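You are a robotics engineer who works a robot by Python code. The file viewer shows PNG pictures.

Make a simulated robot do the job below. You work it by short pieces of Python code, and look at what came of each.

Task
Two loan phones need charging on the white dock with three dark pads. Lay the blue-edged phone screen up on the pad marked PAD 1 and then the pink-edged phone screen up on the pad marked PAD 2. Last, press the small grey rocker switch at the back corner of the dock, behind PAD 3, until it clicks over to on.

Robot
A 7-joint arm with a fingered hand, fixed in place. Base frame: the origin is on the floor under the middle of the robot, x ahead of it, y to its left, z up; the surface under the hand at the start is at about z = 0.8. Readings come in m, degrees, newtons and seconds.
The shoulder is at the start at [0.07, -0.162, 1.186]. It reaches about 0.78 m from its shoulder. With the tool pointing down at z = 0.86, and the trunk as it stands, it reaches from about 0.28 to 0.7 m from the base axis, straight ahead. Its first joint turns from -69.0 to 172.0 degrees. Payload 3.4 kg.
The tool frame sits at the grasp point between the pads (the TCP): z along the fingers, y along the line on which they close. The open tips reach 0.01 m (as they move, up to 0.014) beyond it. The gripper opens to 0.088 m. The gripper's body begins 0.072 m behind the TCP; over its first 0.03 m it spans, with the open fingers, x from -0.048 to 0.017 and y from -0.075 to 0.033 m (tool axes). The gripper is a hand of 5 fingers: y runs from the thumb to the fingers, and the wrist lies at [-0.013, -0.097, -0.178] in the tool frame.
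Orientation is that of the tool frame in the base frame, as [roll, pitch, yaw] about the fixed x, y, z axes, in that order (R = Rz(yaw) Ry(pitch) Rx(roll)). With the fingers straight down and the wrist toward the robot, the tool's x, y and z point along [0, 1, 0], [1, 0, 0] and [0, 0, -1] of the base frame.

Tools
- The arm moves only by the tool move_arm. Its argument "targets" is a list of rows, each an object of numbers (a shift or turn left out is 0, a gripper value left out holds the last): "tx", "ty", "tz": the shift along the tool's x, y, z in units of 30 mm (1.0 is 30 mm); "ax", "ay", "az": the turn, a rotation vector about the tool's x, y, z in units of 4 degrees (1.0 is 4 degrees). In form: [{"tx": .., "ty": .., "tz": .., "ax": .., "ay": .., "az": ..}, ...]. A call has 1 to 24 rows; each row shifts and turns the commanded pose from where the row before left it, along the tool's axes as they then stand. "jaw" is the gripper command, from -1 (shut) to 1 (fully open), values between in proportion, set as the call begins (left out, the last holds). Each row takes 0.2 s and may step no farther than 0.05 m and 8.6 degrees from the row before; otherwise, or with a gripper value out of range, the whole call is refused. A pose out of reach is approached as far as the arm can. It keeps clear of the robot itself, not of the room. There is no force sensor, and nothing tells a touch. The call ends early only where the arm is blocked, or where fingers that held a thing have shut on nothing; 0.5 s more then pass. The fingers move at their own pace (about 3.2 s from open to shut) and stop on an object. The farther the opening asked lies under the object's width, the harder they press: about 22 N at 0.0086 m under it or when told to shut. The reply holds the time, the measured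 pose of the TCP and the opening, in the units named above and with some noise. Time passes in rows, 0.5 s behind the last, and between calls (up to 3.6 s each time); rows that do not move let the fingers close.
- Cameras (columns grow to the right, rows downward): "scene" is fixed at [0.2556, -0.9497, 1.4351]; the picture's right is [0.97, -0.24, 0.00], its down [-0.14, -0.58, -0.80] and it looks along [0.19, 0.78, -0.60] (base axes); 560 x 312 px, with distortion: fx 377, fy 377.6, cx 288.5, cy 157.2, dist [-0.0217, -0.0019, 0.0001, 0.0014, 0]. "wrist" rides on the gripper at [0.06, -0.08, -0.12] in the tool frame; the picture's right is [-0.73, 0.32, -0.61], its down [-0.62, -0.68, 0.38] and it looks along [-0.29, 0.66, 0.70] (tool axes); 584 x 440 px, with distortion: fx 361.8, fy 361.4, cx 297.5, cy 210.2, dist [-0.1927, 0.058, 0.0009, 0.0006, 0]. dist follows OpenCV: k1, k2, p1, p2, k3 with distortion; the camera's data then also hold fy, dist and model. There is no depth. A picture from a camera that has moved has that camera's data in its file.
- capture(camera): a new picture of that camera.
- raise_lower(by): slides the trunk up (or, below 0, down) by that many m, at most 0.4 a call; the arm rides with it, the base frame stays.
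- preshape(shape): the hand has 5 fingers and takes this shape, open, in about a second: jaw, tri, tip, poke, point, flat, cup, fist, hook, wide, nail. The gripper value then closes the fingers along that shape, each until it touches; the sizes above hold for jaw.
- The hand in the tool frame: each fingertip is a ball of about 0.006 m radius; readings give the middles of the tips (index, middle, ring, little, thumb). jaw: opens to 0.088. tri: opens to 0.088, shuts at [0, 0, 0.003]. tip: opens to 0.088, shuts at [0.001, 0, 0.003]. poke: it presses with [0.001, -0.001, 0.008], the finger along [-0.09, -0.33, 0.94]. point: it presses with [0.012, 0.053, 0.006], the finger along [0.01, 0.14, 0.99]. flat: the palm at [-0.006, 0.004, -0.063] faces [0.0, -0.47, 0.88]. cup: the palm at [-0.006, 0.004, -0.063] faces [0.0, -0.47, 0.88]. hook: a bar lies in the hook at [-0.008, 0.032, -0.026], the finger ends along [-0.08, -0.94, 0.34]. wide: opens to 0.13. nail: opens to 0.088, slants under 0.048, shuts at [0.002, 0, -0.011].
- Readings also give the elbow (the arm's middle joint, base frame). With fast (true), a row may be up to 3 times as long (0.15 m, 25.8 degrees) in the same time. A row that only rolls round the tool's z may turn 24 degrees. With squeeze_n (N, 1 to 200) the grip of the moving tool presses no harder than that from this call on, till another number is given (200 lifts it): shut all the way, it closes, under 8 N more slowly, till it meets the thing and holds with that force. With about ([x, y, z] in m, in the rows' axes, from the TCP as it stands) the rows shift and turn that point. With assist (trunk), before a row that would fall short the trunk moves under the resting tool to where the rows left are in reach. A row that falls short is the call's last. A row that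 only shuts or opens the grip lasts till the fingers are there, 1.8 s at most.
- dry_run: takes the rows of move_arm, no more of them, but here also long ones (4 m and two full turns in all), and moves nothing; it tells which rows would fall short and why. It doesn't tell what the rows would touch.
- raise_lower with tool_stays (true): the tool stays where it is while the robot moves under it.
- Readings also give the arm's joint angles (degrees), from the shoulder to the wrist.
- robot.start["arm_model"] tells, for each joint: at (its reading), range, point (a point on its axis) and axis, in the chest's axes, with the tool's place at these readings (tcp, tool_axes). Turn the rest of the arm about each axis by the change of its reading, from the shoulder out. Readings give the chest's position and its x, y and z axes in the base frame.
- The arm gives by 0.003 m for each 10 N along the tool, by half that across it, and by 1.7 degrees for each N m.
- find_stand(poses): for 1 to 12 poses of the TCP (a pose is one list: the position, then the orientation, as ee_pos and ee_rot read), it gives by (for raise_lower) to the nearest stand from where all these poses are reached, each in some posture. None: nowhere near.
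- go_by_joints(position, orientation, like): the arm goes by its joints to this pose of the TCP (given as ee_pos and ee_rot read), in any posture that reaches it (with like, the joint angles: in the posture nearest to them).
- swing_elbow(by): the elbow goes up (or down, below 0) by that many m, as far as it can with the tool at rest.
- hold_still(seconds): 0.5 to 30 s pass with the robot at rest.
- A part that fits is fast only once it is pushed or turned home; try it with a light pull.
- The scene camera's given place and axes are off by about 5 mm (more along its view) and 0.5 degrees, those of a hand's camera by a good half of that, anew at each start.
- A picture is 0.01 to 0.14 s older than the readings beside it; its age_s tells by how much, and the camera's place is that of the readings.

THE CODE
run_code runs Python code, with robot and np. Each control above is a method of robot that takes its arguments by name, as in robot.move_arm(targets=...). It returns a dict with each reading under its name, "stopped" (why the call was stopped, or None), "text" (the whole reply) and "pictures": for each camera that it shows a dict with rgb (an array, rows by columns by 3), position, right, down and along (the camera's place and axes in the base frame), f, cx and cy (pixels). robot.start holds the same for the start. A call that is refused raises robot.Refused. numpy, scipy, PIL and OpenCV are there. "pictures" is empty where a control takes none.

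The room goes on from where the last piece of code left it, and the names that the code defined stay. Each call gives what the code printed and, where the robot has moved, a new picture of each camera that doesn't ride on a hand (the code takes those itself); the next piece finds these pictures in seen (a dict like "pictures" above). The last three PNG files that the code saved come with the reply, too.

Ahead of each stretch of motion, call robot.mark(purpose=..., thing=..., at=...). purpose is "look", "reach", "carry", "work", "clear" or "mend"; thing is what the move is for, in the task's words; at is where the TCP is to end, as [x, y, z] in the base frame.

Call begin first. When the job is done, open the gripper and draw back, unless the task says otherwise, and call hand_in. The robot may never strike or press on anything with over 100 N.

Request:
begin()

```text
The code runs in /workdir/runs/start0.
t: 0.0
ee_pos: [0.5309, -0.1392, 1.1285]
ee_rot: [-180.0, -0.1, 89.8]
grip_width: 0.0878
shape: jaw
fingertips: [[0.005, 0.049, 0.0019], [-0.009, 0.05, 0.0025], [-0.023, 0.0497, -0.0006], [-0.036, 0.0483, -0.0167], [-0.0011, -0.0498, 0.0012]]
joint angles: [109.3, 46.4, -91.0, 108.1, -106.1, 80.8, -116.8]
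elbow: [0.2916, -0.3664, 1.2624]
trunk travel left (down, up): [-0.672, 0.268]
chest position: [0.001, -0.0023, 1.1866]
chest axes: [[1.0, 0.0, -0.0008], [0.0, 1.0, 0.0017], [0.0008, -0.0017, 1.0]]
at 0 s; pictures: scene
```

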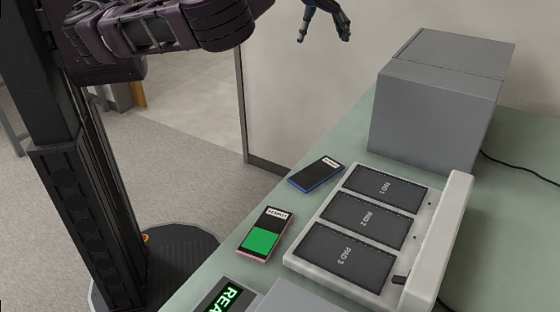

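```python
from PIL import Image
import cv2
print({k:v for k,v in robot.start.items() if k not in('pictures',)})
s=robot.capture(camera='scene'); w=robot.capture(camera='wrist')
print(s.keys())
S=s['pictures']['scene']; W=w['pictures']['wrist']
for P in(S,W): print({k:v for k,v in P.items() if k!='rgb'})
Image.fromarray(S['rgb']).resize((1680,936),Image.LANCZOS).save('s.png')
Image.fromarray(W['rgb']).resize((1168,880),Image.LANCZOS).save('w.png')
```

```text
{'stopped': None, 'text': 't: 0.0\nee_pos: [0.5309, -0.1392, 1.1285]\nee_rot: [-180.0, -0.1, 89.8]\ngrip_width: 0.0878\nshape: jaw\nfingertips: [[0.005, 0.049, 0.0019], [-0.009, 0.05, 0.0025], [-0.023, 0.0497, -0.0006], [-0.036, 0.0483, -0.0167], [-0.0011, -0.0498, 0.0012]]\njoint angles: [109.3, 46.4, -91.0, 108.1, -106.1, 80.8, -116.8]\nelbow: [0.2916, -0.3664, 1.2624]\ntrunk travel left (down, up): [-0.672, 0.268]\nchest position: [0.001, -0.0023, 1.1866]\nchest axes: [[1.0, 0.0, -0.0008], [0.0, 1.0, 0.0017], [0.0008, -0.0017, 1.0]]', 't': 0.0, 'ee_pos': [0.5309, -0.1392, 1.1285], 'ee_rot': [-180.0, -0.1, 89.8], 'grip_width': 0.0878, 'shape': 'jaw', 'fingertips': [[0.005, 0.049, 0.0019], [-0.009, 0.05, 0.0025], [-0.023, 0.0497, -0.0006], [-0.036, 0.0483, -0.0167], [-0.0011, -0.0498, 0.0012]], 'joint angles': [109.3, 46.4, -91.0, 108.1, -106.1, 80.8, -116.8], 'elbow': [0.2916, -0.3664, 1.2624], 'trunk travel left (down, up)': [-0.672, 0.268], 'chest position': [0.001, -0.0023, 1.1866], 'chest axes': [[1.0, 0.0, -0.0008], [0.0, 1.0, 0.0017], [0.0008, -0.0017, 1.0]], 'arm_model': {'at': [109.29, 46.4, -91.02, 108.11, -106.12, 80.85, -116.81], 'range': [[-66.0, 170.0], [-23.0, 147.0], [-147.0, 147.0], [2.0, 144.0], [-164.0, 164.0], [-81.0, 81.0], [-172.0, 172.0]], 'point': [[0.069, -0.0931, 0.0002], [0.069, -0.1596,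 0.0003], [0.1293, -0.2267, 0.0216], [0.2897, -0.3636, 0.0776], [0.3513, -0.3035, 0.0974], [0.4316, -0.1471, 0.1222], [0.4648, -0.1473, 0.0783]], 'axis': [[0.0, -1.0, 0.0017], [0.3311, -0.0016, -0.9436], [0.6507, -0.7238, 0.2296], [-0.3189, 0.0139, 0.9477], [0.4527, 0.8807, 0.1394], [-0.7115, 0.451, -0.5389], [0.6026, -0.0029, -0.798]], 'slides': [False, False, False, False, False, False, False], 'tcp': [0.5287, -0.1351, -0.0556], 'tool_axes': [[0.0017, 1.0, -0.0024], [1.0, -0.0017, 0.001], [0.001, -0.0024, -1.0]]}}
dict_keys(['stopped', 'text', 'taken', 'pictures'])
{'position': array([ 0.2556, -0.9497,  1.4351]), 'right': array([ 0.9717, -0.2361,  0.    ]), 'down': array([-0.1418, -0.5833, -0.7998]), 'along': array([ 0.1889,  0.7771, -0.6003]), 'f': 377.0, 'cx': 288.5, 'cy': 157.2, 'fy': 377.6, 'dist': array([-0.0217, -0.0019,  0.0001,  0.0014,  0.    ]), 'model': 'radial', 'age_s': 0.051}
{'position': array([ 0.4517, -0.0787,  1.2486]), 'right': array([ 0.3234, -0.7266,  0.6062]), 'down': array([-0.6822, -0.6231, -0.3828]), 'along': array([ 0.6559, -0.2897, -0.6972]), 'f': 361.8, 'cx': 297.5, 'cy': 210.2, 'fy': 361.4, 'dist': array([-0.1927,  0.058 ,  0.0009,  0.0006,  0.    ]), 'model': 'radial', 'age_s': 0.043}
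at 0 s; pictures: s.png, w.png
```

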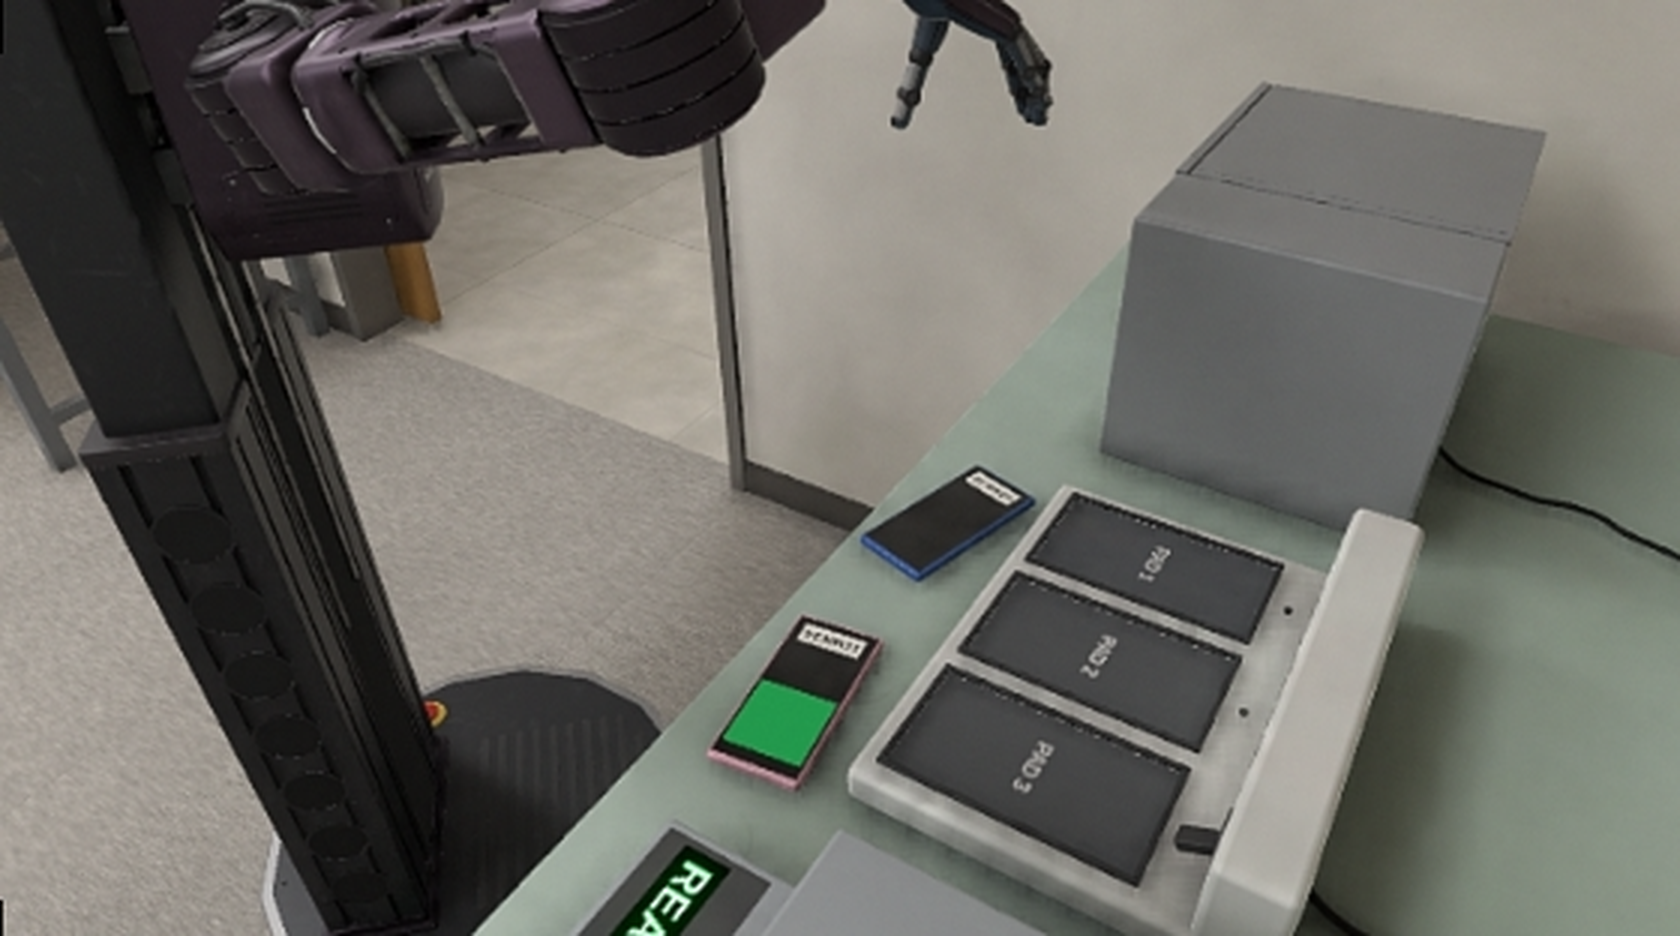

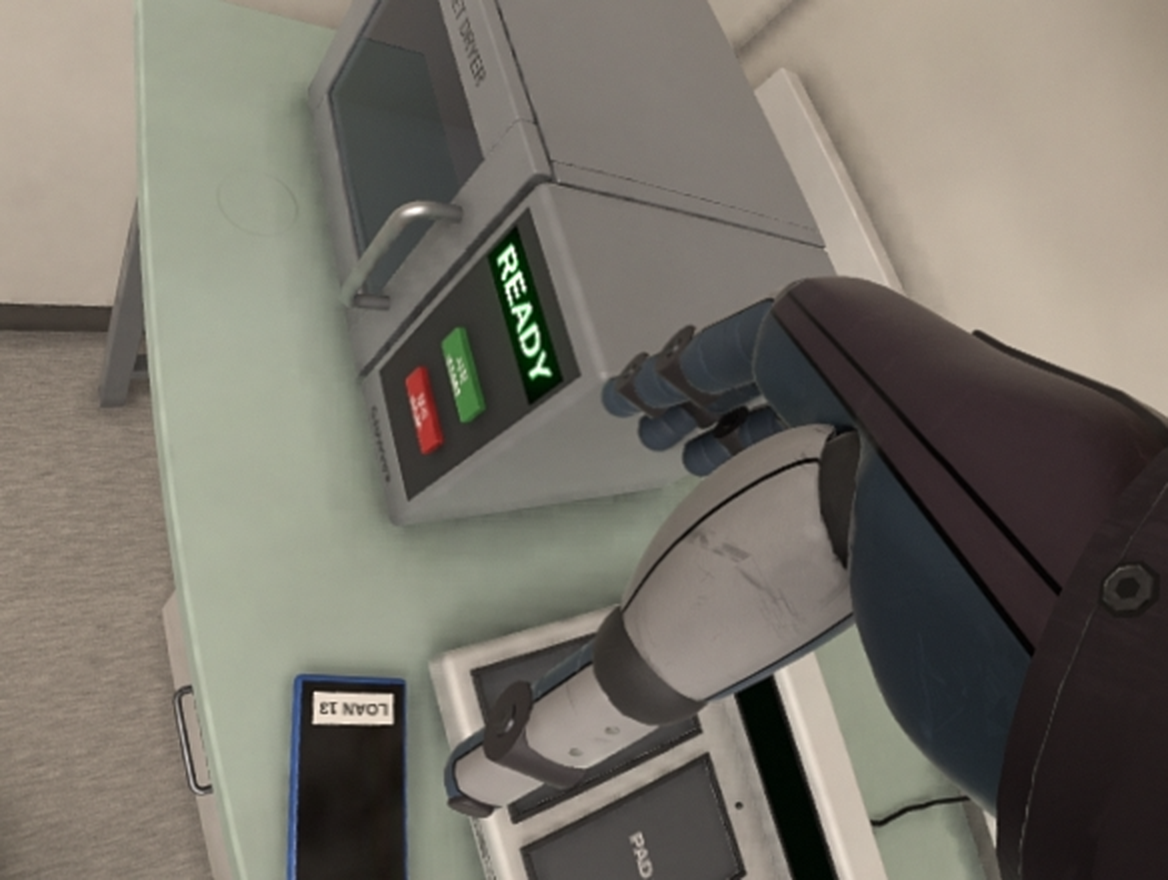

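```python
from scipy.spatial.transform import Rotation as Rot
from PIL import ImageDraw
def cap(cam,n=6):
    ps=[robot.capture(camera=cam)['pictures'][cam] for _ in range(n)]
    P=dict(ps[-1]); P['rgb']=np.mean([p['rgb'].astype(float) for p in ps],0).round().astype(np.uint8)
    for k in('position','right','down','along'): P[k]=np.mean([p[k] for p in ps],0)
    return P
def KD(P): return np.array([[P['f'],0,P['cx']],[0,P['fy'],P['cy']],[0,0,1.]]),np.array(P['dist'],float)
def RC(P):
    M=np.array([P['right'],P['down'],P['along']]).T
    u,_,v=np.linalg.svd(M); return u@v
def ray(P,uv):
    K,D=KD(P)
    x=cv2.undistortPointsIter(np.array([[uv]],float),K,D,None,None,(3,100,1e-9))[0,0]
    d=RC(P)@np.array([x[0],x[1],1]); return np.array(P['position']),d/np.linalg.norm(d)
def onz(P,uv,z):
    o,d=ray(P,uv); return o+d*(z-o[2])/d[2]
def proj(P,X):
    K,D=KD(P); X=np.atleast_2d(np.array(X,float))
    Xc=(X-P['position'])@RC(P)
    return cv2.projectPoints(Xc,np.zeros(3),np.zeros(3),K,D)[0][:,0]
def tri(*obs):
    A=np.zeros((3,3));b=np.zeros(3);rs=[]
    for P,uv in obs:
        o,d=ray(P,uv);M=np.eye(3)-np.outer(d,d);A+=M;b+=M@o;rs.append((o,M))
    X=np.linalg.solve(A,b); return X,[round(float(np.linalg.norm(M@(X-o))),4) for o,M in rs]
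def crop(P,box,k,name,step=10,pts=None,gain=1.0):
    x0,y0,x1,y1=box
    a=np.clip(255*(P['rgb']/255.)**(1/gain),0,255).astype(np.uint8)
    im=Image.fromarray(a).crop(box).resize(((x1-x0)*k,(y1-y0)*k),Image.BICUBIC)
    d=ImageDraw.Draw(im)
    for x in range((x0//step+1)*step,x1,step):
        X=(x-x0+.5)*k; d.line([X,0,X,8],fill='yellow'); d.text((X-8,10),str(x),fill='yellow')
    for y in range((y0//step+1)*step,y1,step):
        Y=(y-y0+.5)*k; d.line([0,Y,8,Y],fill='yellow'); d.text((10,Y-5),str(y),fill='yellow')
    if pts is not None:
        for u,v in pts:
            X=(u-x0+.5)*k;Y=(v-y0+.5)*k; d.ellipse([X-3,Y-3,X+3,Y+3],outline='red')
    im.save(name)
np.set_printoptions(precision=4,suppress=True)
S0=cap('scene');W0=cap('wrist')
crop(S0,(225,145,365,275),8,'a.png')
crop(S0,(270,150,490,312),6,'b.png')
crop(W0,(130,290,450,440),4,'c.png')
```

```text
at 0 s; pictures: a.png, b.png, c.png
```

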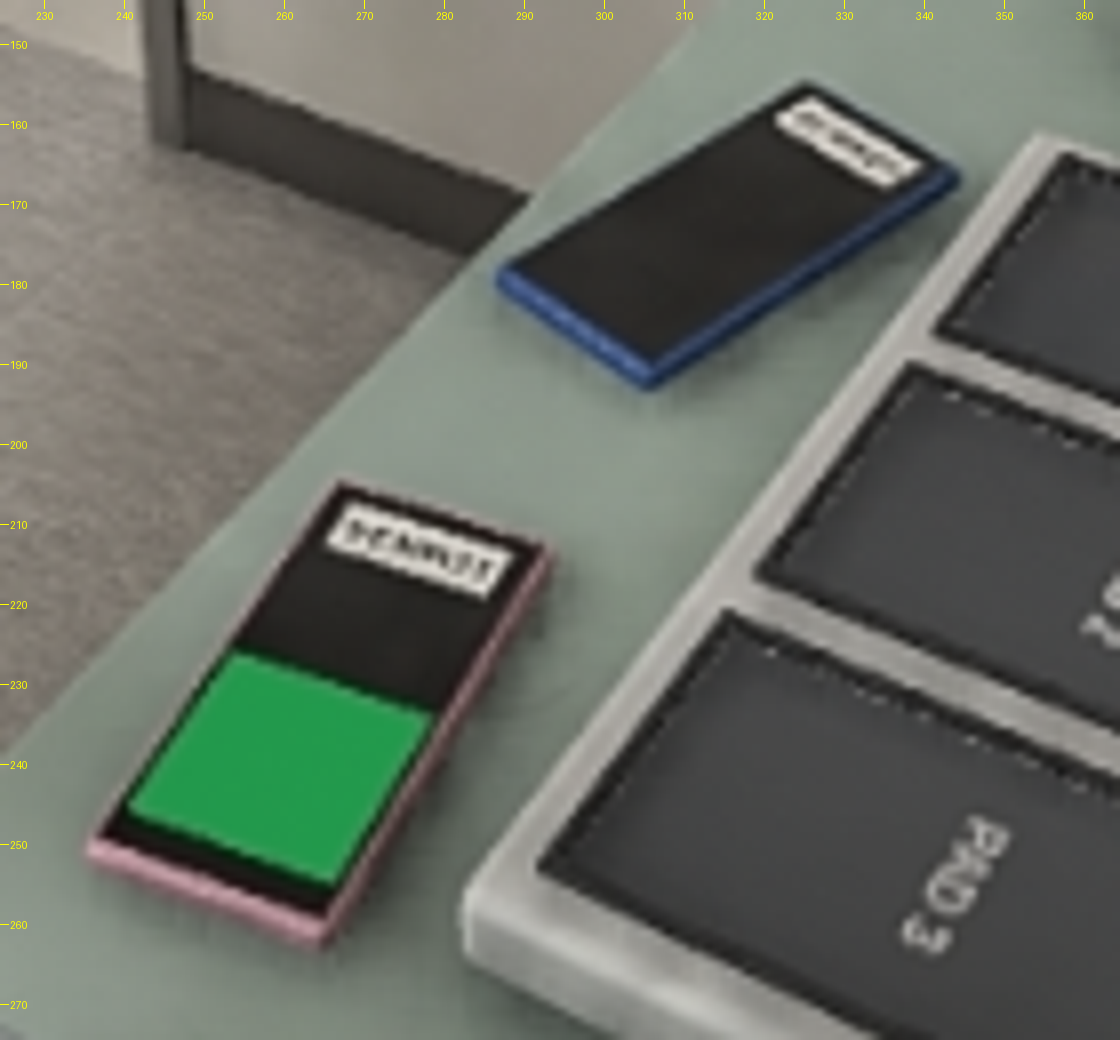

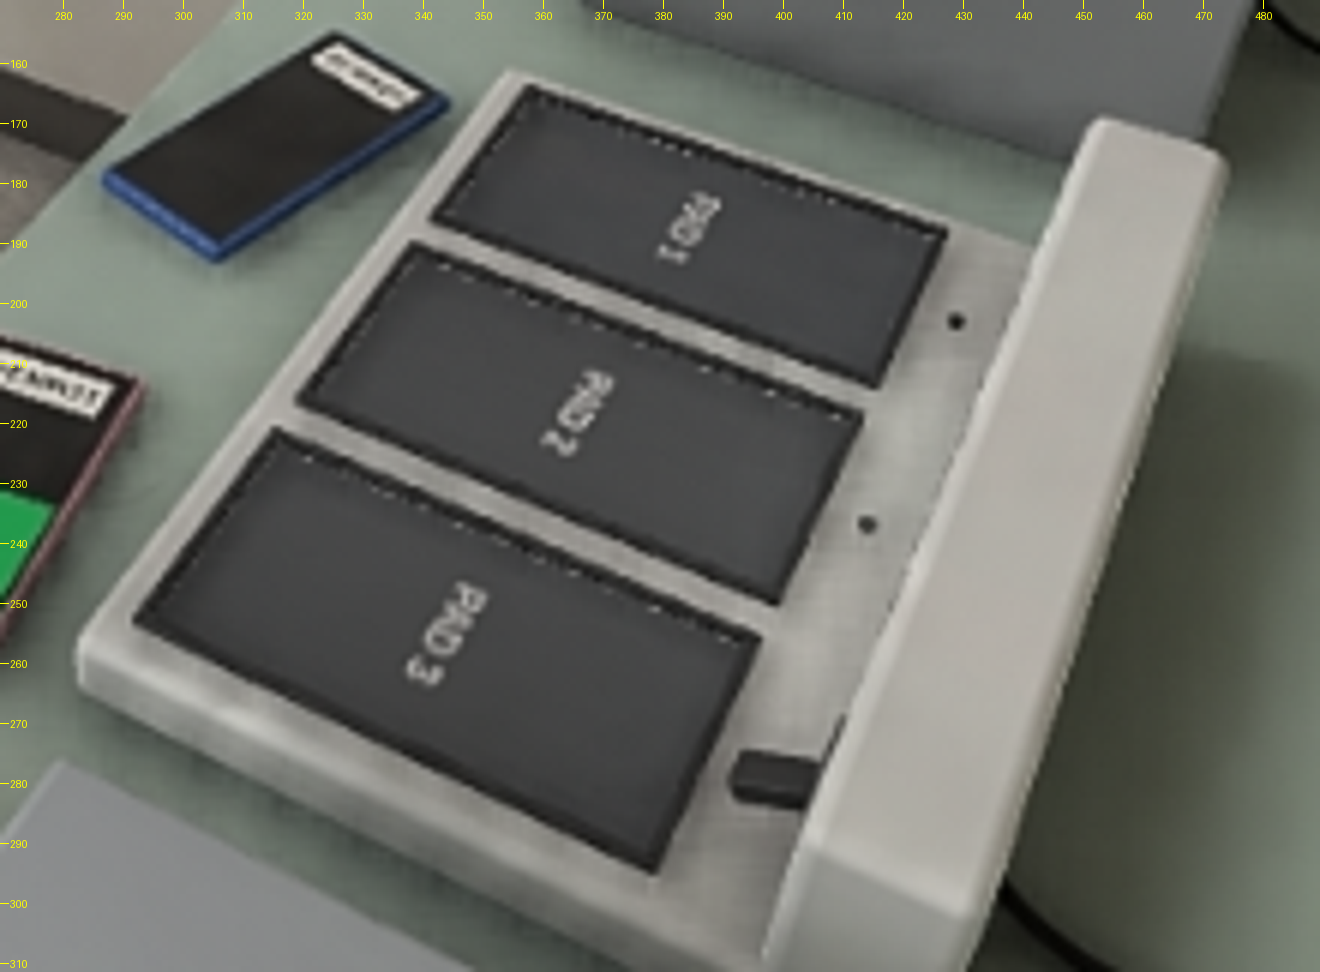

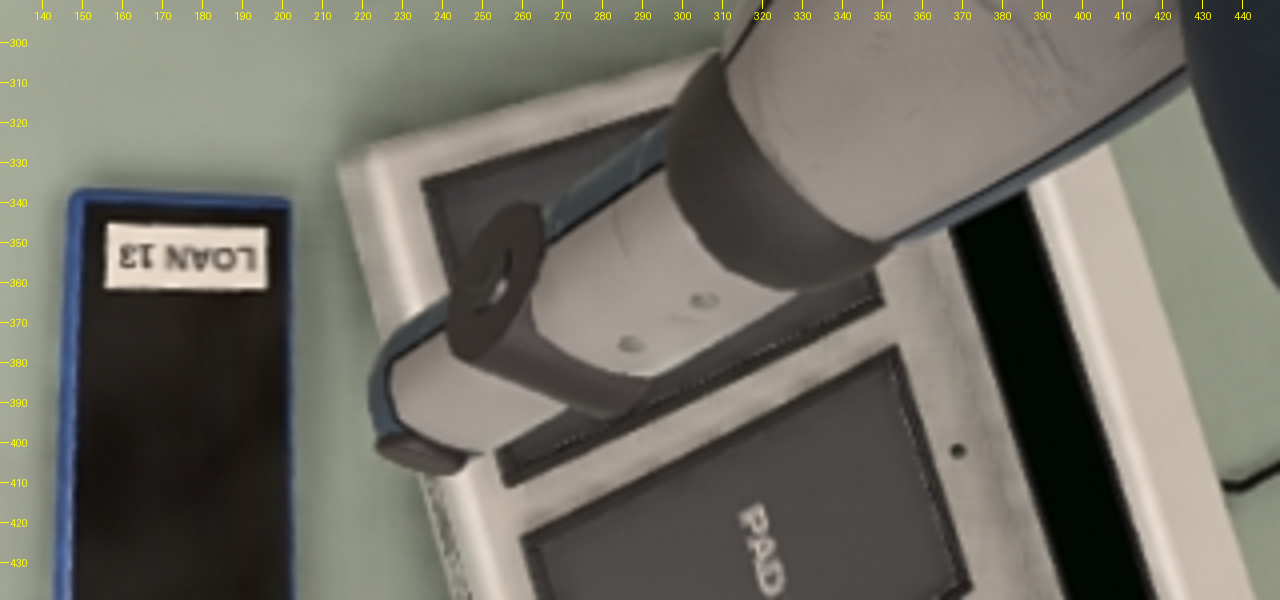

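```python
def px(box,k): return lambda X,Y:(X/k+box[0]-.5,Y/k+box[1]-.5)
a=px((225,145),8);b=px((270,150),6);c=px((130,290),4)
for n,s_,w_ in [('lab1',a(803,96),c(107,224)),('lab2',a(923,164),c(267,227)),('lab3',a(889,190),c(268,291)),('lab4',a(773,122),c(105,288)),
 ('p1a',b(526,84),c(421,182)),('p1b',b(429,219),c(505,488)),('p1c',b(879,390),c(886,304)),('p2a',b(411,240),c(521,537)),('p2d',b(866,411),c(897,344)),('p2c',b(779,607),c(973,592)),('led2',b(867,524),c(958,451))]:
    print(n,*tri((S0,s_),(W0,w_)))
```

```text
lab1 [ 0.5487 -0.1708  0.8179] [0.0014, 0.0014]
lab2 [ 0.5751 -0.2145  0.8164] [0.0002, 0.0002]
lab3 [ 0.5593 -0.2245  0.8159] [0.0002, 0.0002]
lab4 [ 0.5342 -0.1803  0.8161] [0.0006, 0.0006]
p1a [ 0.608  -0.2453  0.8381] [0.0011, 0.0011]
p1b [ 0.5395 -0.3148  0.835 ] [0.0004, 0.0004]
p1c [ 0.6676 -0.4433  0.8338] [0.0013, 0.0013]
p2a [ 0.5283 -0.3257  0.8358] [0.0001, 0.0001]
p2d [ 0.656  -0.4531  0.8351] [0.002, 0.002]
p2c [ 0.5856 -0.5254  0.8327] [0.0016, 0.0016]
led2 [ 0.632  -0.4999  0.8328] [0.0014, 0.0014]
at 0 s; pictures: none, as the robot has not moved
```

```python
def rect(P,uvs,z,name):
    X=np.array([onz(P,u,z) for u in uvs]); e=np.roll(X,-1,0)-X
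    print(name,'c',X.mean(0),'len',np.linalg.norm(e,axis=1),'ang',np.degrees(np.arctan2(e[:,1],e[:,0]))); print(X[:,:2].tolist().__repr__()[:0],X[:,:2].round(4).tolist()); return X
B=rect(S0,[a(806,80),a(961,170),a(648,375),a(496,272)],.816,'blue')
Pk=rect(S0,[a(337,479),a(555,541),a(325,928),a(86,842)],.816,'pink')
P1=rect(S0,[b(526,84),b(950,231),b(879,390),b(429,219)],.835,'p1')
P2=rect(S0,[b(411,240),b(866,411),b(779,607),b(295,402)],.835,'p2')
P3=rect(S0,[b(275,426),b(764,636),b(657,876),b(132,622)],.835,'p3')
for z in(.835,.845):print('sw',onz(S0,b(735,780),z),onz(S0,b(805,790),z),onz(S0,b(843,718),z))
for z in(.86,.87,.88,.89):print('bar',[onz(S0,b(*u),z) for u in[(1095,120),(1225,160),(965,915),(808,842)]])
print(onz(S0,b(78,650),.833),onz(S0,b(80,690),.806),onz(S0,b(762,965),.833))
# top-down mosaic
def topdown(P,z,xr,yr,res,name):
    xs=np.arange(xr[1],xr[0],-res);ys=np.arange(yr[1],yr[0],-res)
    G=np.array([[x,y,z] for x in xs for y in ys]);uv=proj(P,G).reshape(len(xs),len(ys),2).astype(np.float32)
    im=Image.fromarray(cv2.remap(P['rgb'],uv[...,0],uv[...,1],cv2.INTER_CUBIC));d=ImageDraw.Draw(im)
    for x in np.arange(np.ceil(xr[0]*20)/20,xr[1],.05):
        Y=(xr[1]-x)/res;d.line([0,Y,10,Y],fill='yellow');d.text((12,Y-5),'%.2f'%x,fill='yellow')
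    for y in np.arange(np.ceil(yr[0]*20)/20,yr[1],.05):
        X=(yr[1]-y)/res;d.line([X,0,X,10],fill='yellow');d.text((X-10,12),'%.2f'%y,fill='yellow')
    im.save(name);return im
topdown(S0,.835,(.25,.9),(-.8,0),.0007,'a.png')
```

```text
blue c [ 0.5051 -0.2269  0.816 ] len [0.0691 0.1475 0.0673 0.1479] ang [ -60.1994 -150.4514  120.1127   30.2367]
 [[0.5519, -0.1601], [0.5863, -0.2201], [0.4579, -0.2928], [0.4241, -0.2346]]
pink c [ 0.3404 -0.3932  0.816 ] len [0.0685 0.1479 0.0686 0.1461] ang [ -35.3422 -127.2964  143.1742   52.6484]
 [[0.357, -0.315], [0.4129, -0.3546], [0.3233, -0.4723], [0.2683, -0.4311]]
p1 c [ 0.6397 -0.3427  0.835 ] len [0.1826 0.1021 0.1821 0.1022] ang [ -45.2149 -134.3661  134.8037   45.9143]
 [[0.6111, -0.2413], [0.7397, -0.3709], [0.6683, -0.4439], [0.54, -0.3147]]
p2 c [ 0.5577 -0.4257  0.835 ] len [0.1819 0.1038 0.1815 0.1024] ang [ -44.5064 -134.1788  135.0757   46.0466]
 [[0.5287, -0.3249], [0.6584, -0.4524], [0.5861, -0.5268], [0.4576, -0.3987]]
p3 c [ 0.4756 -0.5092  0.835 ] len [0.1817 0.1026 0.182  0.1025] ang [ -44.8796 -134.1453  135.1012   45.6889]
 [[0.447, -0.4084], [0.5757, -0.5366], [0.5043, -0.6102], [0.3754, -0.4817]]
sw [ 0.5418 -0.5851  0.835 ] [ 0.5611 -0.5935  0.835 ] [ 0.5854 -0.5722  0.835 ]
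sw [ 0.537  -0.5911  0.845 ] [ 0.556  -0.5995  0.845 ] [ 0.5799 -0.5785  0.845 ]
bar [array([ 0.8126, -0.3479,  0.86  ]), array([ 0.8486, -0.3829,  0.86  ]), array([ 0.5729, -0.6566,  0.86  ]), array([ 0.541 , -0.6246,  0.86  ])]
bar [array([ 0.8029, -0.3584,  0.87  ]), array([ 0.8383, -0.3928,  0.87  ]), array([ 0.5674, -0.6617,  0.87  ]), array([ 0.5361, -0.6302,  0.87  ])]
bar [array([ 0.7932, -0.3689,  0.88  ]), array([ 0.828 , -0.4026,  0.88  ]), array([ 0.5619, -0.6668,  0.88  ]), array([ 0.5311, -0.6359,  0.88  ])]
bar [array([ 0.7835, -0.3793,  0.89  ]), array([ 0.8177, -0.4125,  0.89  ]), array([ 0.5564, -0.6719,  0.89  ]), array([ 0.5261, -0.6415,  0.89  ])]
[ 0.3558 -0.4871  0.833 ] [ 0.3572 -0.4826  0.806 ] [ 0.5224 -0.6431  0.833 ]
at 0 s; pictures: a.png
```

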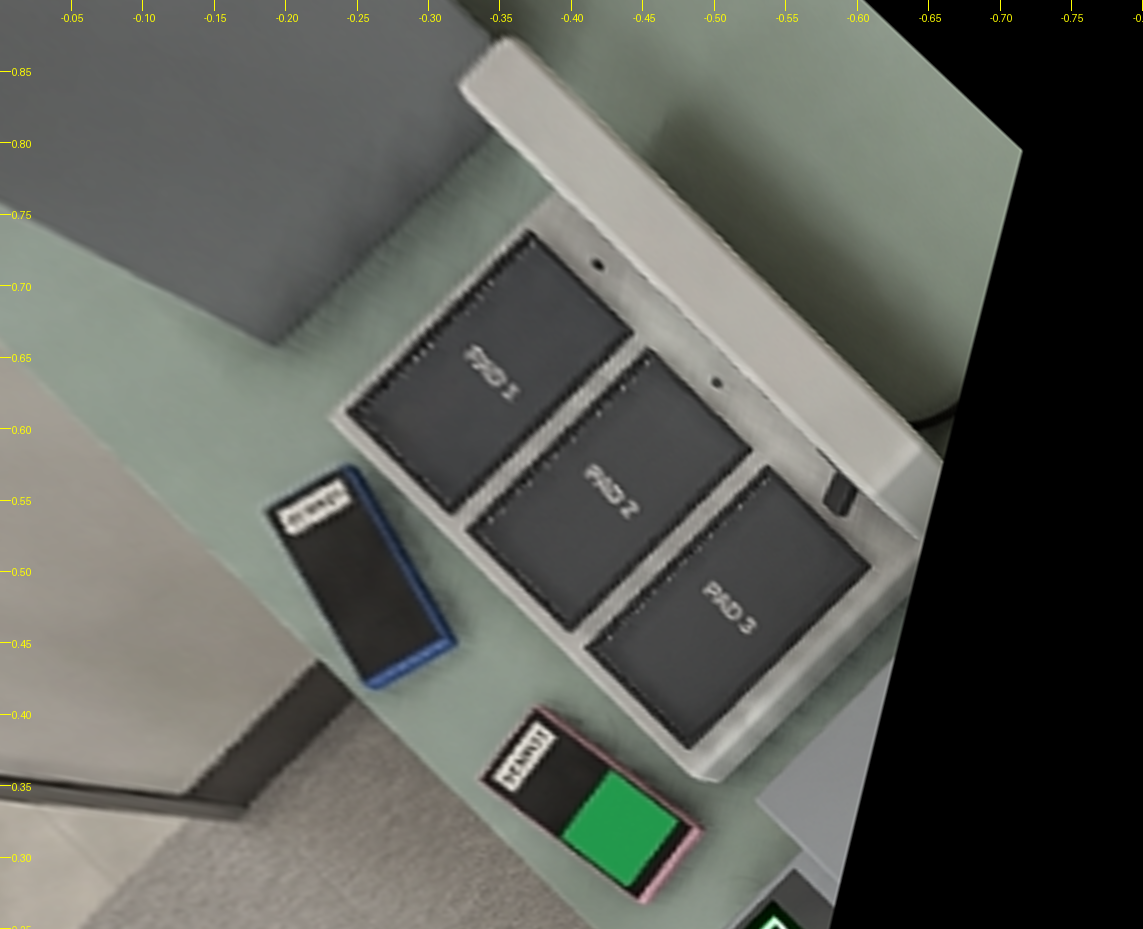

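```python
from scipy.spatial.transform import Slerp
def Rdown(psi): return Rot.from_euler('xyz',[180,0,psi+90],degrees=True)
def pose_of(r): return np.array(r['ee_pos'],float),Rot.from_euler('xyz',r['ee_rot'],degrees=True)
def rows_from(p0,R0,poses):
    rows=[]
    for p,R in poses:
        t=R0.inv().apply(np.array(p)-p0)/.03; w=np.degrees((R0.inv()*R).as_rotvec())/4
        rows.append(dict(zip(('tx','ty','tz','ax','ay','az'),map(float,[*t,*w])))); p0,R0=np.array(p,float),R
    return rows
cur=pose_of(robot.start)
plan=[([.505,-.227,.90],Rdown(-60)),([.505,-.227,.82],Rdown(-60)),([.505,-.227,.89],Rdown(-60)),([.64,-.343,.89],Rdown(45.4)),([.64,-.343,.847],Rdown(45.4)),([.64,-.343,.9],Rdown(45.4)),
([.34,-.393,.9],Rdown(-37.3)),([.34,-.393,.82],Rdown(-37.3)),([.34,-.393,.9],Rdown(-37.3)),([.558,-.426,.9],Rdown(45.4)),([.558,-.426,.847],Rdown(45.4)),([.558,-.426,.93],Rdown(45.4)),([.55,-.59,.93],Rdown(-44.6)),([.55,-.59,.85],Rdown(-44.6))]
print(robot.dry_run(targets=rows_from(*cur,plan))['text'])
```

```text
would fall short: row 4, 5, 6, 7, 10, 11, 12, 13 (row 4: joint 7 at its end (1 is at the shoulder); short by 0.052 m and 30.0 degrees; another posture of the arm reaches the last pose; with assist the robot looks for a place from which the rows are in reach)
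fingertips at the last pose, as now bent (base frame): [[0.588, -0.62, 0.85], [0.579, -0.631, 0.849], [0.569, -0.641, 0.852], [0.559, -0.648, 0.868], [0.514, -0.554, 0.85]]
at 0 s; pictures: scene
```

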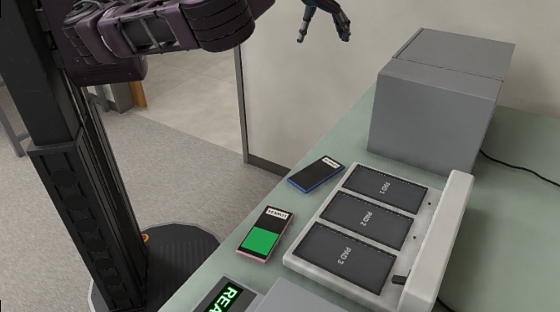

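```python
AM=robot.start['arm_model']
q_at=np.array(AM['at']);rng=np.array(AM['range']);PT=np.array(AM['point']);AX=np.array(AM['axis']);AX/=np.linalg.norm(AX,axis=1)[:,None]
ch0=np.array(robot.start['chest position']);CA=np.array(robot.start['chest axes']).T
TA=np.array(AM['tool_axes']).T
def fk(q,dz=0):
    R=np.eye(3);t=np.zeros(3);pts=[]
    for i in range(7):
        pts.append(R@PT[i]+t)
        Ri=Rot.from_rotvec(AX[i]*np.radians(q[i]-q_at[i])).as_matrix()
        t=R@(PT[i]-Ri@PT[i])+t;R=R@Ri
    o=ch0+[0,0,dz]
    return CA@(R@np.array(AM['tcp'])+t)+o,Rot.from_matrix(CA@R@TA),np.array(pts)@CA.T+o
print(fk(q_at)[0],fk(q_at)[1].as_euler('xyz',degrees=True),fk(q_at)[2])
from scipy.optimize import least_squares
def ik(p,R,q0,dz=0,wreg=1e-4):
    def f(q):
        P,Q,_=fk(q,dz);return np.r_[(P-p)*10,(Q*R.inv()).as_rotvec()*2,wreg*(q-q0)]
    r=least_squares(f,np.clip(q0,rng[:,0]+.1,rng[:,1]-.1),bounds=(rng[:,0],rng[:,1]))
    e=f(r.x);return r.x,np.linalg.norm(e[:3])/10,np.degrees(np.linalg.norm(e[3:6])/2)
for dz in(0,-.1,-.2,-.3):
  print('dz',dz)
  for nm,p,psis in[('blue',[.505,-.227,.82],(-60,120)),('pad1',[.64,-.343,.847],(45.4,-134.6)),('pink',[.34,-.393,.82],(-37.3,142.7)),('pad2',[.558,-.426,.847],(45.4,-134.6)),('sw',[.55,-.59,.85],(-44.6,))]:
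    for psi in psis:
        q0=q_at.copy();q0[6]=np.clip(-117-(psi if psi<90 else psi-360),-170,170)
        q,ep,ea=ik(np.array(p),Rdown(psi),q0,dz);print(' ',nm,psi,q.round(0),round(ep,4),round(ea,1),fk(q,dz)[2][3].round(2))
```

```text
[ 0.5297 -0.1373  1.1303] [179.9886   0.0401  89.9026] [[ 0.07   -0.0954  1.1866]
 [ 0.07   -0.1619  1.1866]
 [ 0.1303 -0.229   1.2077]
 [ 0.2908 -0.366   1.2634]
 [ 0.3524 -0.306   1.2832]
 [ 0.4327 -0.1496  1.3082]
 [ 0.4659 -0.1497  1.2643]]
dz 0
  blue -60 [  84.   38. -121.   97. -131.   81.  -44.] 0.0 0.0 [ 0.33 -0.33  1.15]
  blue 120 [  74.   35. -103.   46.  -48.   81.   59.] 0.0 0.0 [ 0.33 -0.32  1.11]
  pad1 45.4 [  74.   28. -147.    7. -164.  -60.  -89.] 0.0116 4.0 [ 0.33 -0.29  1.09]
  pad1 -134.6 [  80.   13. -147.   14.  -62.   81.  -45.] 0.0398 12.8 [ 0.37 -0.22  1.11]
  pink -37.3 [ -29.   86.  -14.  124. -164.   59.  -77.] 0.0001 0.1 [ 0.08 -0.47  1.15]
  pink 142.7 [  85.   66. -125.   74.  -55.   81.   33.] 0.0 0.0 [ 0.22 -0.43  1.16]
  pad2 45.4 [  72.   38. -147.    5. -163.  -71.  -96.] 0.0001 0.0 [ 0.3  -0.34  1.08]
  pad2 -134.6 [  82.   24. -147.   22.  -65.   81.  -49.] 0.0113 5.3 [ 0.35 -0.27  1.12]
  sw -44.6 [  68.   52.  -90.   26.  -97.   36. -153.] 0.0 0.0 [ 0.27 -0.39  1.11]
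dz -0.1
  blue -60 [ 106.   38. -131.  107. -117.   81.  -45.] 0.0 0.0 [ 0.32 -0.33  1.14]
  blue 120 [  93.   41. -119.   60.  -38.   81.   66.] 0.0 0.0 [ 0.32 -0.35  1.09]
  pad1 45.4 [ 112.   48. -147.   82.  -94.   10. -172.] 0.0372 23.8 [ 0.28 -0.38  1.14]
  pad1 -134.6 [  97.   19. -147.   33.  -65.   81.  -41.] 0.0251 15.8 [ 0.37 -0.25  1.1 ]
  pink -37.3 [  88.  101. -111.  135. -145.   68.  -93.] 0.0 0.0 [ 0.04 -0.47  1.08]
  pink 142.7 [ 117.   71. -147.   90.  -54.   81.   42.] 0.0192 5.1 [ 0.19 -0.45  1.12]
  pad2 45.4 [ 117.   66. -147.   92. -108.   16. -172.] 0.0408 26.7 [ 0.2  -0.44  1.13]
  pad2 -134.6 [ 102.   34. -147.   48.  -72.   81.  -41.] 0.0115 9.7 [ 0.33 -0.32  1.12]
  sw -44.6 [  86.   63.  -99.   45. -104.   48. -144.] 0.0 0.0 [ 0.24 -0.42  1.07]
dz -0.2
  blue -60 [ 125.   36. -136.  110. -102.   81.  -52.] 0.0 0.0 [ 0.3  -0.33  1.12]
  blue 120 [ 117.   35. -147.   66.  -16.   81.   61.] 0.0022 1.1 [ 0.31 -0.33  1.09]
  pad1 45.4 [ 126.   50. -146.   87.  -90.   21. -172.] 0.0423 26.8 [ 0.25 -0.39  1.09]
  pad1 -134.6 [ 111.   24. -147.   47.  -67.   81.  -39.] 0.027 21.5 [ 0.35 -0.27  1.07]
  pink -37.3 [  91.  104.  -88.  138. -123.   81. -106.] 0.0 0.0 [ 0.02 -0.47  0.99]
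  pink 142.7 [-39. 146. -21.  88.  -9.  81.   7.] 0.0 0.0 [ 0.25 -0.34  1.17]
  pad2 45.4 [ 134.   68. -147.   97. -101.   32. -172.] 0.0489 30.4 [ 0.18 -0.44  1.06]
  pad2 -134.6 [ 117.   39. -147.   60.  -76.   81.  -40.] 0.0242 18.1 [ 0.3  -0.35  1.08]
  sw -44.6 [  99.   63.  -97.   46. -106.   61. -149.] 0.0 0.0 [ 0.23 -0.43  1.01]
dz -0.3
  blue -60 [ 141.   32. -140.  106.  -87.   81.  -64.] 0.0 0.0 [ 0.26 -0.31  1.08]
  blue 120 [ 132.   38. -147.   74.  -16.   81.   69.] 0.0153 7.5 [ 0.27 -0.34  1.04]
  pad1 45.4 [ 125.   56. -122.   86.  -90.   44. -172.] 0.0511 30.0 [ 0.24 -0.4   0.99]
  pad1 -134.6 [ 123.   26. -147.   52.  -69.   81.  -40.] 0.0343 29.0 [ 0.32 -0.28  1.02]
  pink -37.3 [  47.  110.  -30.  133. -102.   81. -110.] 0.0 0.0 [ 0.02 -0.46  0.97]
  pink 142.7 [-18. 147. -22.  97. -15.  81.  16.] 0.0229 9.7 [ 0.17 -0.34  1.12]
  pad2 45.4 [ 149.   66. -147.   98.  -92.   43. -172.] 0.0569 34.1 [ 0.16 -0.44  0.99]
  pad2 -134.6 [ 129.   41. -147.   62.  -78.   81.  -44.] 0.0395 27.3 [ 0.27 -0.35  1.02]
  sw -44.6 [ 111.   56.  -95.   32. -107.   72. -160.] 0.0 0.0 [ 0.26 -0.4   0.96]
at 0 s; pictures: none, as the robot has not moved
```

```python
def rotm(ax,th):
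    K=np.array([[0,-ax[2],ax[1]],[ax[2],0,-ax[0]],[-ax[1],ax[0],0]]);return np.eye(3)+np.sin(th)*K+(1-np.cos(th))*K@K
TCP0=np.array(AM['tcp'])
def fkj(q,dz=0):
    R=np.eye(3);t=np.zeros(3);pts=[];axs=[]
    for i in range(7):
        pts.append(R@PT[i]+t);axs.append(R@AX[i])
        Ri=rotm(AX[i],np.radians(q[i]-q_at[i]));t=R@(PT[i]-Ri@PT[i])+t;R=R@Ri
    o=ch0+[0,0,dz];p=CA@(R@TCP0+t)+o;pts=np.array(pts)@CA.T+o;axs=np.array(axs)@CA.T
    J=np.r_[np.cross(axs,p-pts).T,axs.T]
    return p,CA@R@TA,pts,J
def ik2(p,R,q0,dz=0,it=80,m=0):
    q=np.array(q0,float);Rm=R.as_matrix();Wt=np.diag([1,1,1,.25,.25,.25]);lo=rng[:,0]+m;hi=rng[:,1]-m
    for _ in range(it):
        P,Q,pts,J=fkj(q,dz);e=np.r_[p-P,Rot.from_matrix(Rm@Q.T).as_rotvec()];e=Wt@e;J=Wt@J
        if np.linalg.norm(e)<2e-4:break
        free=np.ones(7,bool)
        for _ in range(3):
            Jf=J*free;dq=np.degrees(Jf.T@np.linalg.solve(Jf@Jf.T+1e-4*np.eye(6),e))
            bad=((q<=lo+1e-6)&(dq<0))|((q>=hi-1e-6)&(dq>0))
            if not bad.any():break
            free&=~bad
        dq*=min(1,20/max(1e-9,abs(dq).max()));q=np.clip(q+dq,lo,hi)
    return q,np.linalg.norm(e),pts[3]
rs=np.random.default_rng(0)
def sols(p,R,dz,n=40):
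    out=[]
    for _ in range(n):
        q,e,el=ik2(np.array(p),R,rs.uniform(rng[:,0],rng[:,1]),dz,50)
        if e<1e-3: out.append((np.minimum(q-rng[:,0],rng[:,1]-q).min(),q,el))
    out.sort(key=lambda x:-x[0]);keep=[]
    for o in out:
        if all(abs(o[1]-k[1]).max()>50 for k in keep):keep.append(o)
    return keep
import time;t0=time.time()
for dz in(0,-.12):
  print('dz',dz)
  for nm,p,psis in[('blue',[.505,-.227,.82],(-60,120)),('pad1',[.64,-.343,.847],(45.4,-134.6)),('pink',[.34,-.393,.82],(-37.3,142.7)),('pad2',[.558,-.426,.847],(45.4,-134.6))]:
    for psi in psis:
        print(' ',nm,psi)
        for m,q,el in sols(p,Rdown(psi),dz): print('     ',round(m),q.round(0),el.round(2))
print(time.time()-t0)
print(robot.find_stand(poses=[[.64,-.343,.847,180,0,135.4],[.505,-.227,.82,180,0,30]])['text'])
```

```text
dz 0
  blue -60
      7 [  92.   33. -134.   97. -125.   74.  -39.] [ 0.34 -0.31  1.18]
      3 [  88.   35. -127.   97.   52.  -78.  139.] [ 0.33 -0.32  1.16]
      1 [  23.  -22.   22.   97.  130.   80. -146.] [ 0.21 -0.06  0.93]
      1 [ 23. -22.  22.  97. -50. -80.  34.] [ 0.21 -0.06  0.93]
  blue 120
      7 [  85.   30. -138.   46.  -18.   74.   49.] [ 0.34 -0.3   1.14]
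      0 [  74.   36. -103.   46.  131.  -81. -120.] [ 0.33 -0.32  1.11]
  pad1 45.4
  pad1 -134.6
  pink -37.3
      20 [-16.  88. -28. 124.  15. -58. 106.] [ 0.09 -0.47  1.16]
      13 [  88.   -2.  134.  124.  -19.  -67. -115.] [ 0.38 -0.17  1.15]
      5 [-61. 127. -12. 124.  -0. -52. 161.] [ 0.24 -0.41  1.25]
      5 [-25.  39.  19. 124.  17. -76.  46.] [-0.   -0.36  0.96]
      3 [ 80.  -8. 126. 124. 161.  70.  77.] [ 0.37 -0.14  1.12]
      0 [169.  92. 147. 124.  15. -58. 106.] [ 0.09 -0.47  1.16]
      0 [ 100.   88. -147.  124.   15.  -57.  110.] [ 0.1  -0.47  1.17]
      0 [ -22.   32.   22.  124. -164.   78. -142.] [-0.   -0.34  0.94]
  pink 142.7
      6 [  94.   17.  141.   74. -139.  -73.  153.] [ 0.36 -0.27  1.18]
      6 [ 92.  14. 138.  74.  46.  75. -30.] [ 0.36 -0.26  1.18]
      4 [  93.   63. -140.   74.  -48.   77.   29.] [ 0.23 -0.43  1.17]
      3 [  95.   61. -144.   74.  135.  -75. -152.] [ 0.24 -0.42  1.18]
  pad2 45.4
      16 [ 71.  45. -96.  19. -35.  65.  91.] [ 0.29 -0.36  1.1 ]
      16 [ 70.  46. -93.  19. 141. -65. -89.] [ 0.29 -0.36  1.1 ]
      9 [ 61.  43. -43.  19.  96. -72. -84.] [ 0.29 -0.36  1.09]
      3 [  74.   29.  116.   19.  -65.  -78. -105.] [ 0.31 -0.33  1.1 ]
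      3 [  58.   38.   -4.   19. -120.   78.   94.] [ 0.29 -0.35  1.08]
      3 [ 73.  29. 111.  19. 121.  78.  75.] [ 0.31 -0.33  1.1 ]
      2 [ 68.  35.  50.   4.   2. -76. -95.] [ 0.3  -0.36  1.11]
      1 [  72.   38. -146.    5. -163.  -71.  -96.] [ 0.3  -0.34  1.08]
  pad2 -134.6
dz -0.12
  blue -60
      5 [ 114.   34. -138.  108. -111.   76.  -44.] [ 0.32 -0.32  1.15]
      3 [ 112.   36. -136.  108.   68.  -78.  135.] [ 0.32 -0.33  1.15]
      0 [ -65.  147.   40.  108. -110.   75.  -43.] [ 0.32 -0.32  1.16]
      0 [-65. 147.  39. 108.  70. -74. 137.] [ 0.32 -0.32  1.16]
  blue 120
      3 [ 104.   36. -139.   62.  -22.   78.   59.] [ 0.33 -0.33  1.11]
      1 [ 100.   39. -130.   62.  151.  -80. -117.] [ 0.32 -0.34  1.09]
  pad1 45.4
  pad1 -134.6
  pink -37.3
      8 [119.   4. 131. 136. 145.  55.  51.] [ 0.35 -0.2   1.2 ]
      8 [  40.  103.  -65.  136. -142.   63.  -86.] [ 0.05 -0.47  1.11]
      8 [  7. 110. -40. 136.  34. -55. 106.] [ 0.08 -0.46  1.16]
      5 [ -61.   74.   49.  136. -140.   76. -104.] [ 0.02 -0.46  1.02]
      4 [-31. 143. -32. 136.   2. -39. 166.] [ 0.21 -0.36  1.26]
      3 [ 92. -12. 109. 136. -40. -78. -97.] [ 0.38 -0.12  1.07]
      2 [ 130.  109. -138.  136. -141.   79. -108.] [ 0.02 -0.46  1.  ]
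      2 [-50.  71.  42. 136.  39. -79.  72.] [ 0.02 -0.46  1.  ]
      0 [ 140.   26.  144.  136.  -12.  -40. -172.] [ 0.26 -0.31  1.26]
      0 [147.  35. 147. 136.  -1. -39. 170.] [ 0.22 -0.35  1.26]
  pink 142.7
      6 [ 117.   18.  141.   86. -156.  -75.  159.] [ 0.34 -0.27  1.18]
      3 [ -48.  126.    3.   86.  148.  -78. -155.] [ 0.23 -0.41  1.17]
      2 [-52. 145. -19.  86.  -5.  71.   3.] [ 0.28 -0.35  1.2 ]
      1 [120.  21. 146.  86.  18.  73. -16.] [ 0.33 -0.29  1.19]
  pad2 45.4
      20 [ 100.   56. -127.   44.  -27.   61.  103.] [ 0.26 -0.4   1.08]
      8 [ 101.   55. -131.   44.  156.  -61.  -78.] [ 0.26 -0.4   1.09]
      6 [ 72.  57. -60.  44. 106. -75. -65.] [ 0.25 -0.41  1.02]
      5 [ 70.  56. -57.  44. -77.  76. 116.] [ 0.26 -0.41  1.02]
      1 [106.  29. 146.  44.  67.  72.  70.] [ 0.33 -0.33  1.12]
      0 [ 100.   23.  128.   44.  -93.  -81. -112.] [ 0.34 -0.31  1.1 ]
  pad2 -134.6
5.926388263702393
by: None
at 0 s; pictures: scene
```

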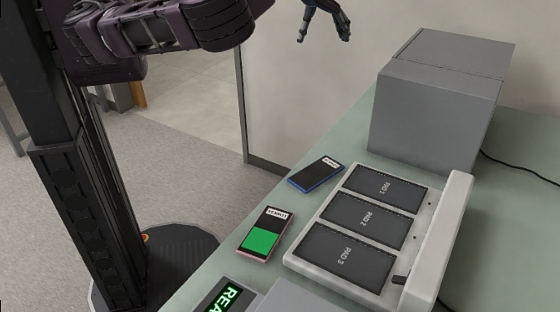

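```python
def Rg(psi,beta=0,alpha=0): # beta>0: wrist leans toward tool +x
    return Rdown(psi)*Rot.from_euler('y',-beta,degrees=True)*Rot.from_euler('x',alpha,degrees=True)
print(Rg(45.4,10).apply([0,0,-1]))
def best(p,R,dz,q0=np.array([100,45,-130,55,-30,70,70.])):
    last=None
    for m in(0,2,4,6,9,12,15,20):
        q,e,el=ik2(np.array(p),R,q0,dz,80,m)
        if e>5e-4:break
        last=(m,q);q0=q
    return last
for beta in(0,6,12):
 for off in(0,.012):
  for dz in(0,-.04,-.08,-.12,-.16):
    o=[]
    for nm,p,psi in[('blue',[.505,-.227,.82],120),('pad1',[.64,-.343,.847],45.4),('pink',[.34,-.393,.82],142.7),('pinkup',[.34,-.393,.87],142.7),('pad2',[.558,-.426,.847],45.4)]:
        r=best(np.array(p)+Rdown(psi).apply([off,0,0]),Rg(psi,beta),dz);o.append((nm,None if r is None else (r[0],int(r[1][3]))))
    print(beta,off,dz,o)
```

```text
[-0.1236  0.1219  0.9848]
0 0 0 [('blue', (20, 45)), ('pad1', None), ('pink', (20, 74)), ('pinkup', (20, 80)), ('pad2', (20, 19))]
0 0 -0.04 [('blue', (20, 53)), ('pad1', None), ('pink', (20, 79)), ('pinkup', None), ('pad2', (20, 34))]
0 0 -0.08 [('blue', (20, 58)), ('pad1', None), ('pink', None), ('pinkup', None), ('pad2', (20, 40))]
0 0 -0.12 [('blue', (20, 61)), ('pad1', None), ('pink', None), ('pinkup', None), ('pad2', (20, 44))]
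0 0 -0.16 [('blue', (20, 63)), ('pad1', (20, 15)), ('pink', None), ('pinkup', None), ('pad2', (20, 45))]
0 0.012 0 [('blue', (20, 50)), ('pad1', None), ('pink', (20, 74)), ('pinkup', None), ('pad2', (20, 35))]
0 0.012 -0.04 [('blue', (20, 57)), ('pad1', None), ('pink', (20, 79)), ('pinkup', None), ('pad2', (20, 44))]
0 0.012 -0.08 [('blue', (20, 62)), ('pad1', (20, 27)), ('pink', None), ('pinkup', None), ('pad2', (20, 48))]
0 0.012 -0.12 [('blue', (20, 65)), ('pad1', (20, 33)), ('pink', None), ('pinkup', None), ('pad2', (20, 51))]
0 0.012 -0.16 [('blue', (20, 67)), ('pad1', (20, 34)), ('pink', None), ('pinkup', None), ('pad2', (20, 52))]
6 0 0 [('blue', (20, 53)), ('pad1', None), ('pink', (20, 74)), ('pinkup', (20, 80)), ('pad2', (20, 41))]
6 0 -0.04 [('blue', (20, 59)), ('pad1', (20, 26)), ('pink', (20, 79)), ('pinkup', None), ('pad2', (20, 48))]
6 0 -0.08 [('blue', (20, 64)), ('pad1', (20, 35)), ('pink', None), ('pinkup', None), ('pad2', (20, 52))]
6 0 -0.12 [('blue', (20, 67)), ('pad1', (20, 39)), ('pink', None), ('pinkup', None), ('pad2', (20, 55))]
6 0 -0.16 [('blue', (20, 69)), ('pad1', (20, 40)), ('pink', None), ('pinkup', None), ('pad2', (20, 56))]
6 0.012 0 [('blue', (20, 57)), ('pad1', (20, 28)), ('pink', (20, 73)), ('pinkup', (20, 80)), ('pad2', (20, 49))]
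6 0.012 -0.04 [('blue', (20, 63)), ('pad1', (20, 38)), ('pink', (20, 79)), ('pinkup', None), ('pad2', (20, 55))]
6 0.012 -0.08 [('blue', (20, 67)), ('pad1', (20, 44)), ('pink', None), ('pinkup', None), ('pad2', (20, 59))]
6 0.012 -0.12 [('blue', (20, 70)), ('pad1', (20, 47)), ('pink', None), ('pinkup', None), ('pad2', (20, 61))]
6 0.012 -0.16 [('blue', (20, 72)), ('pad1', (20, 48)), ('pink', None), ('pinkup', None), ('pad2', (20, 62))]
12 0 0 [('blue', (20, 58)), ('pad1', (20, 34)), ('pink', (20, 73)), ('pinkup', (20, 79)), ('pad2', (20, 52))]
12 0 -0.04 [('blue', (20, 65)), ('pad1', (20, 43)), ('pink', (20, 78)), ('pinkup', None), ('pad2', (20, 58))]
12 0 -0.08 [('blue', (20, 69)), ('pad1', (20, 48)), ('pink', None), ('pinkup', None), ('pad2', (20, 62))]
12 0 -0.12 [('blue', (20, 72)), ('pad1', (20, 51)), ('pink', None), ('pinkup', None), ('pad2', (20, 64))]
12 0 -0.16 [('blue', (20, 74)), ('pad1', (20, 52)), ('pink', None), ('pinkup', None), ('pad2', (20, 65))]
12 0.012 0 [('blue', (20, 62)), ('pad1', (20, 43)), ('pink', (20, 72)), ('pinkup', (20, 79)), ('pad2', (20, 58))]
12 0.012 -0.04 [('blue', (20, 68)), ('pad1', (20, 50)), ('pink', (20, 78)), ('pinkup', None), ('pad2', (20, 63))]
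12 0.012 -0.08 [('blue', (20, 72)), ('pad1', (20, 54)), ('pink', None), ('pinkup', None), ('pad2', (20, 67))]
12 0.012 -0.12 [('blue', (20, 75)), ('pad1', (20, 57)), ('pink', None), ('pinkup', None), ('pad2', (20, 69))]
12 0.012 -0.16 [('blue', (20, 77)), ('pad1', (20, 58)), ('pink', None), ('pinkup', None), ('pad2', (20, 70))]
at 0 s; pictures: none, as the robot has not moved
```

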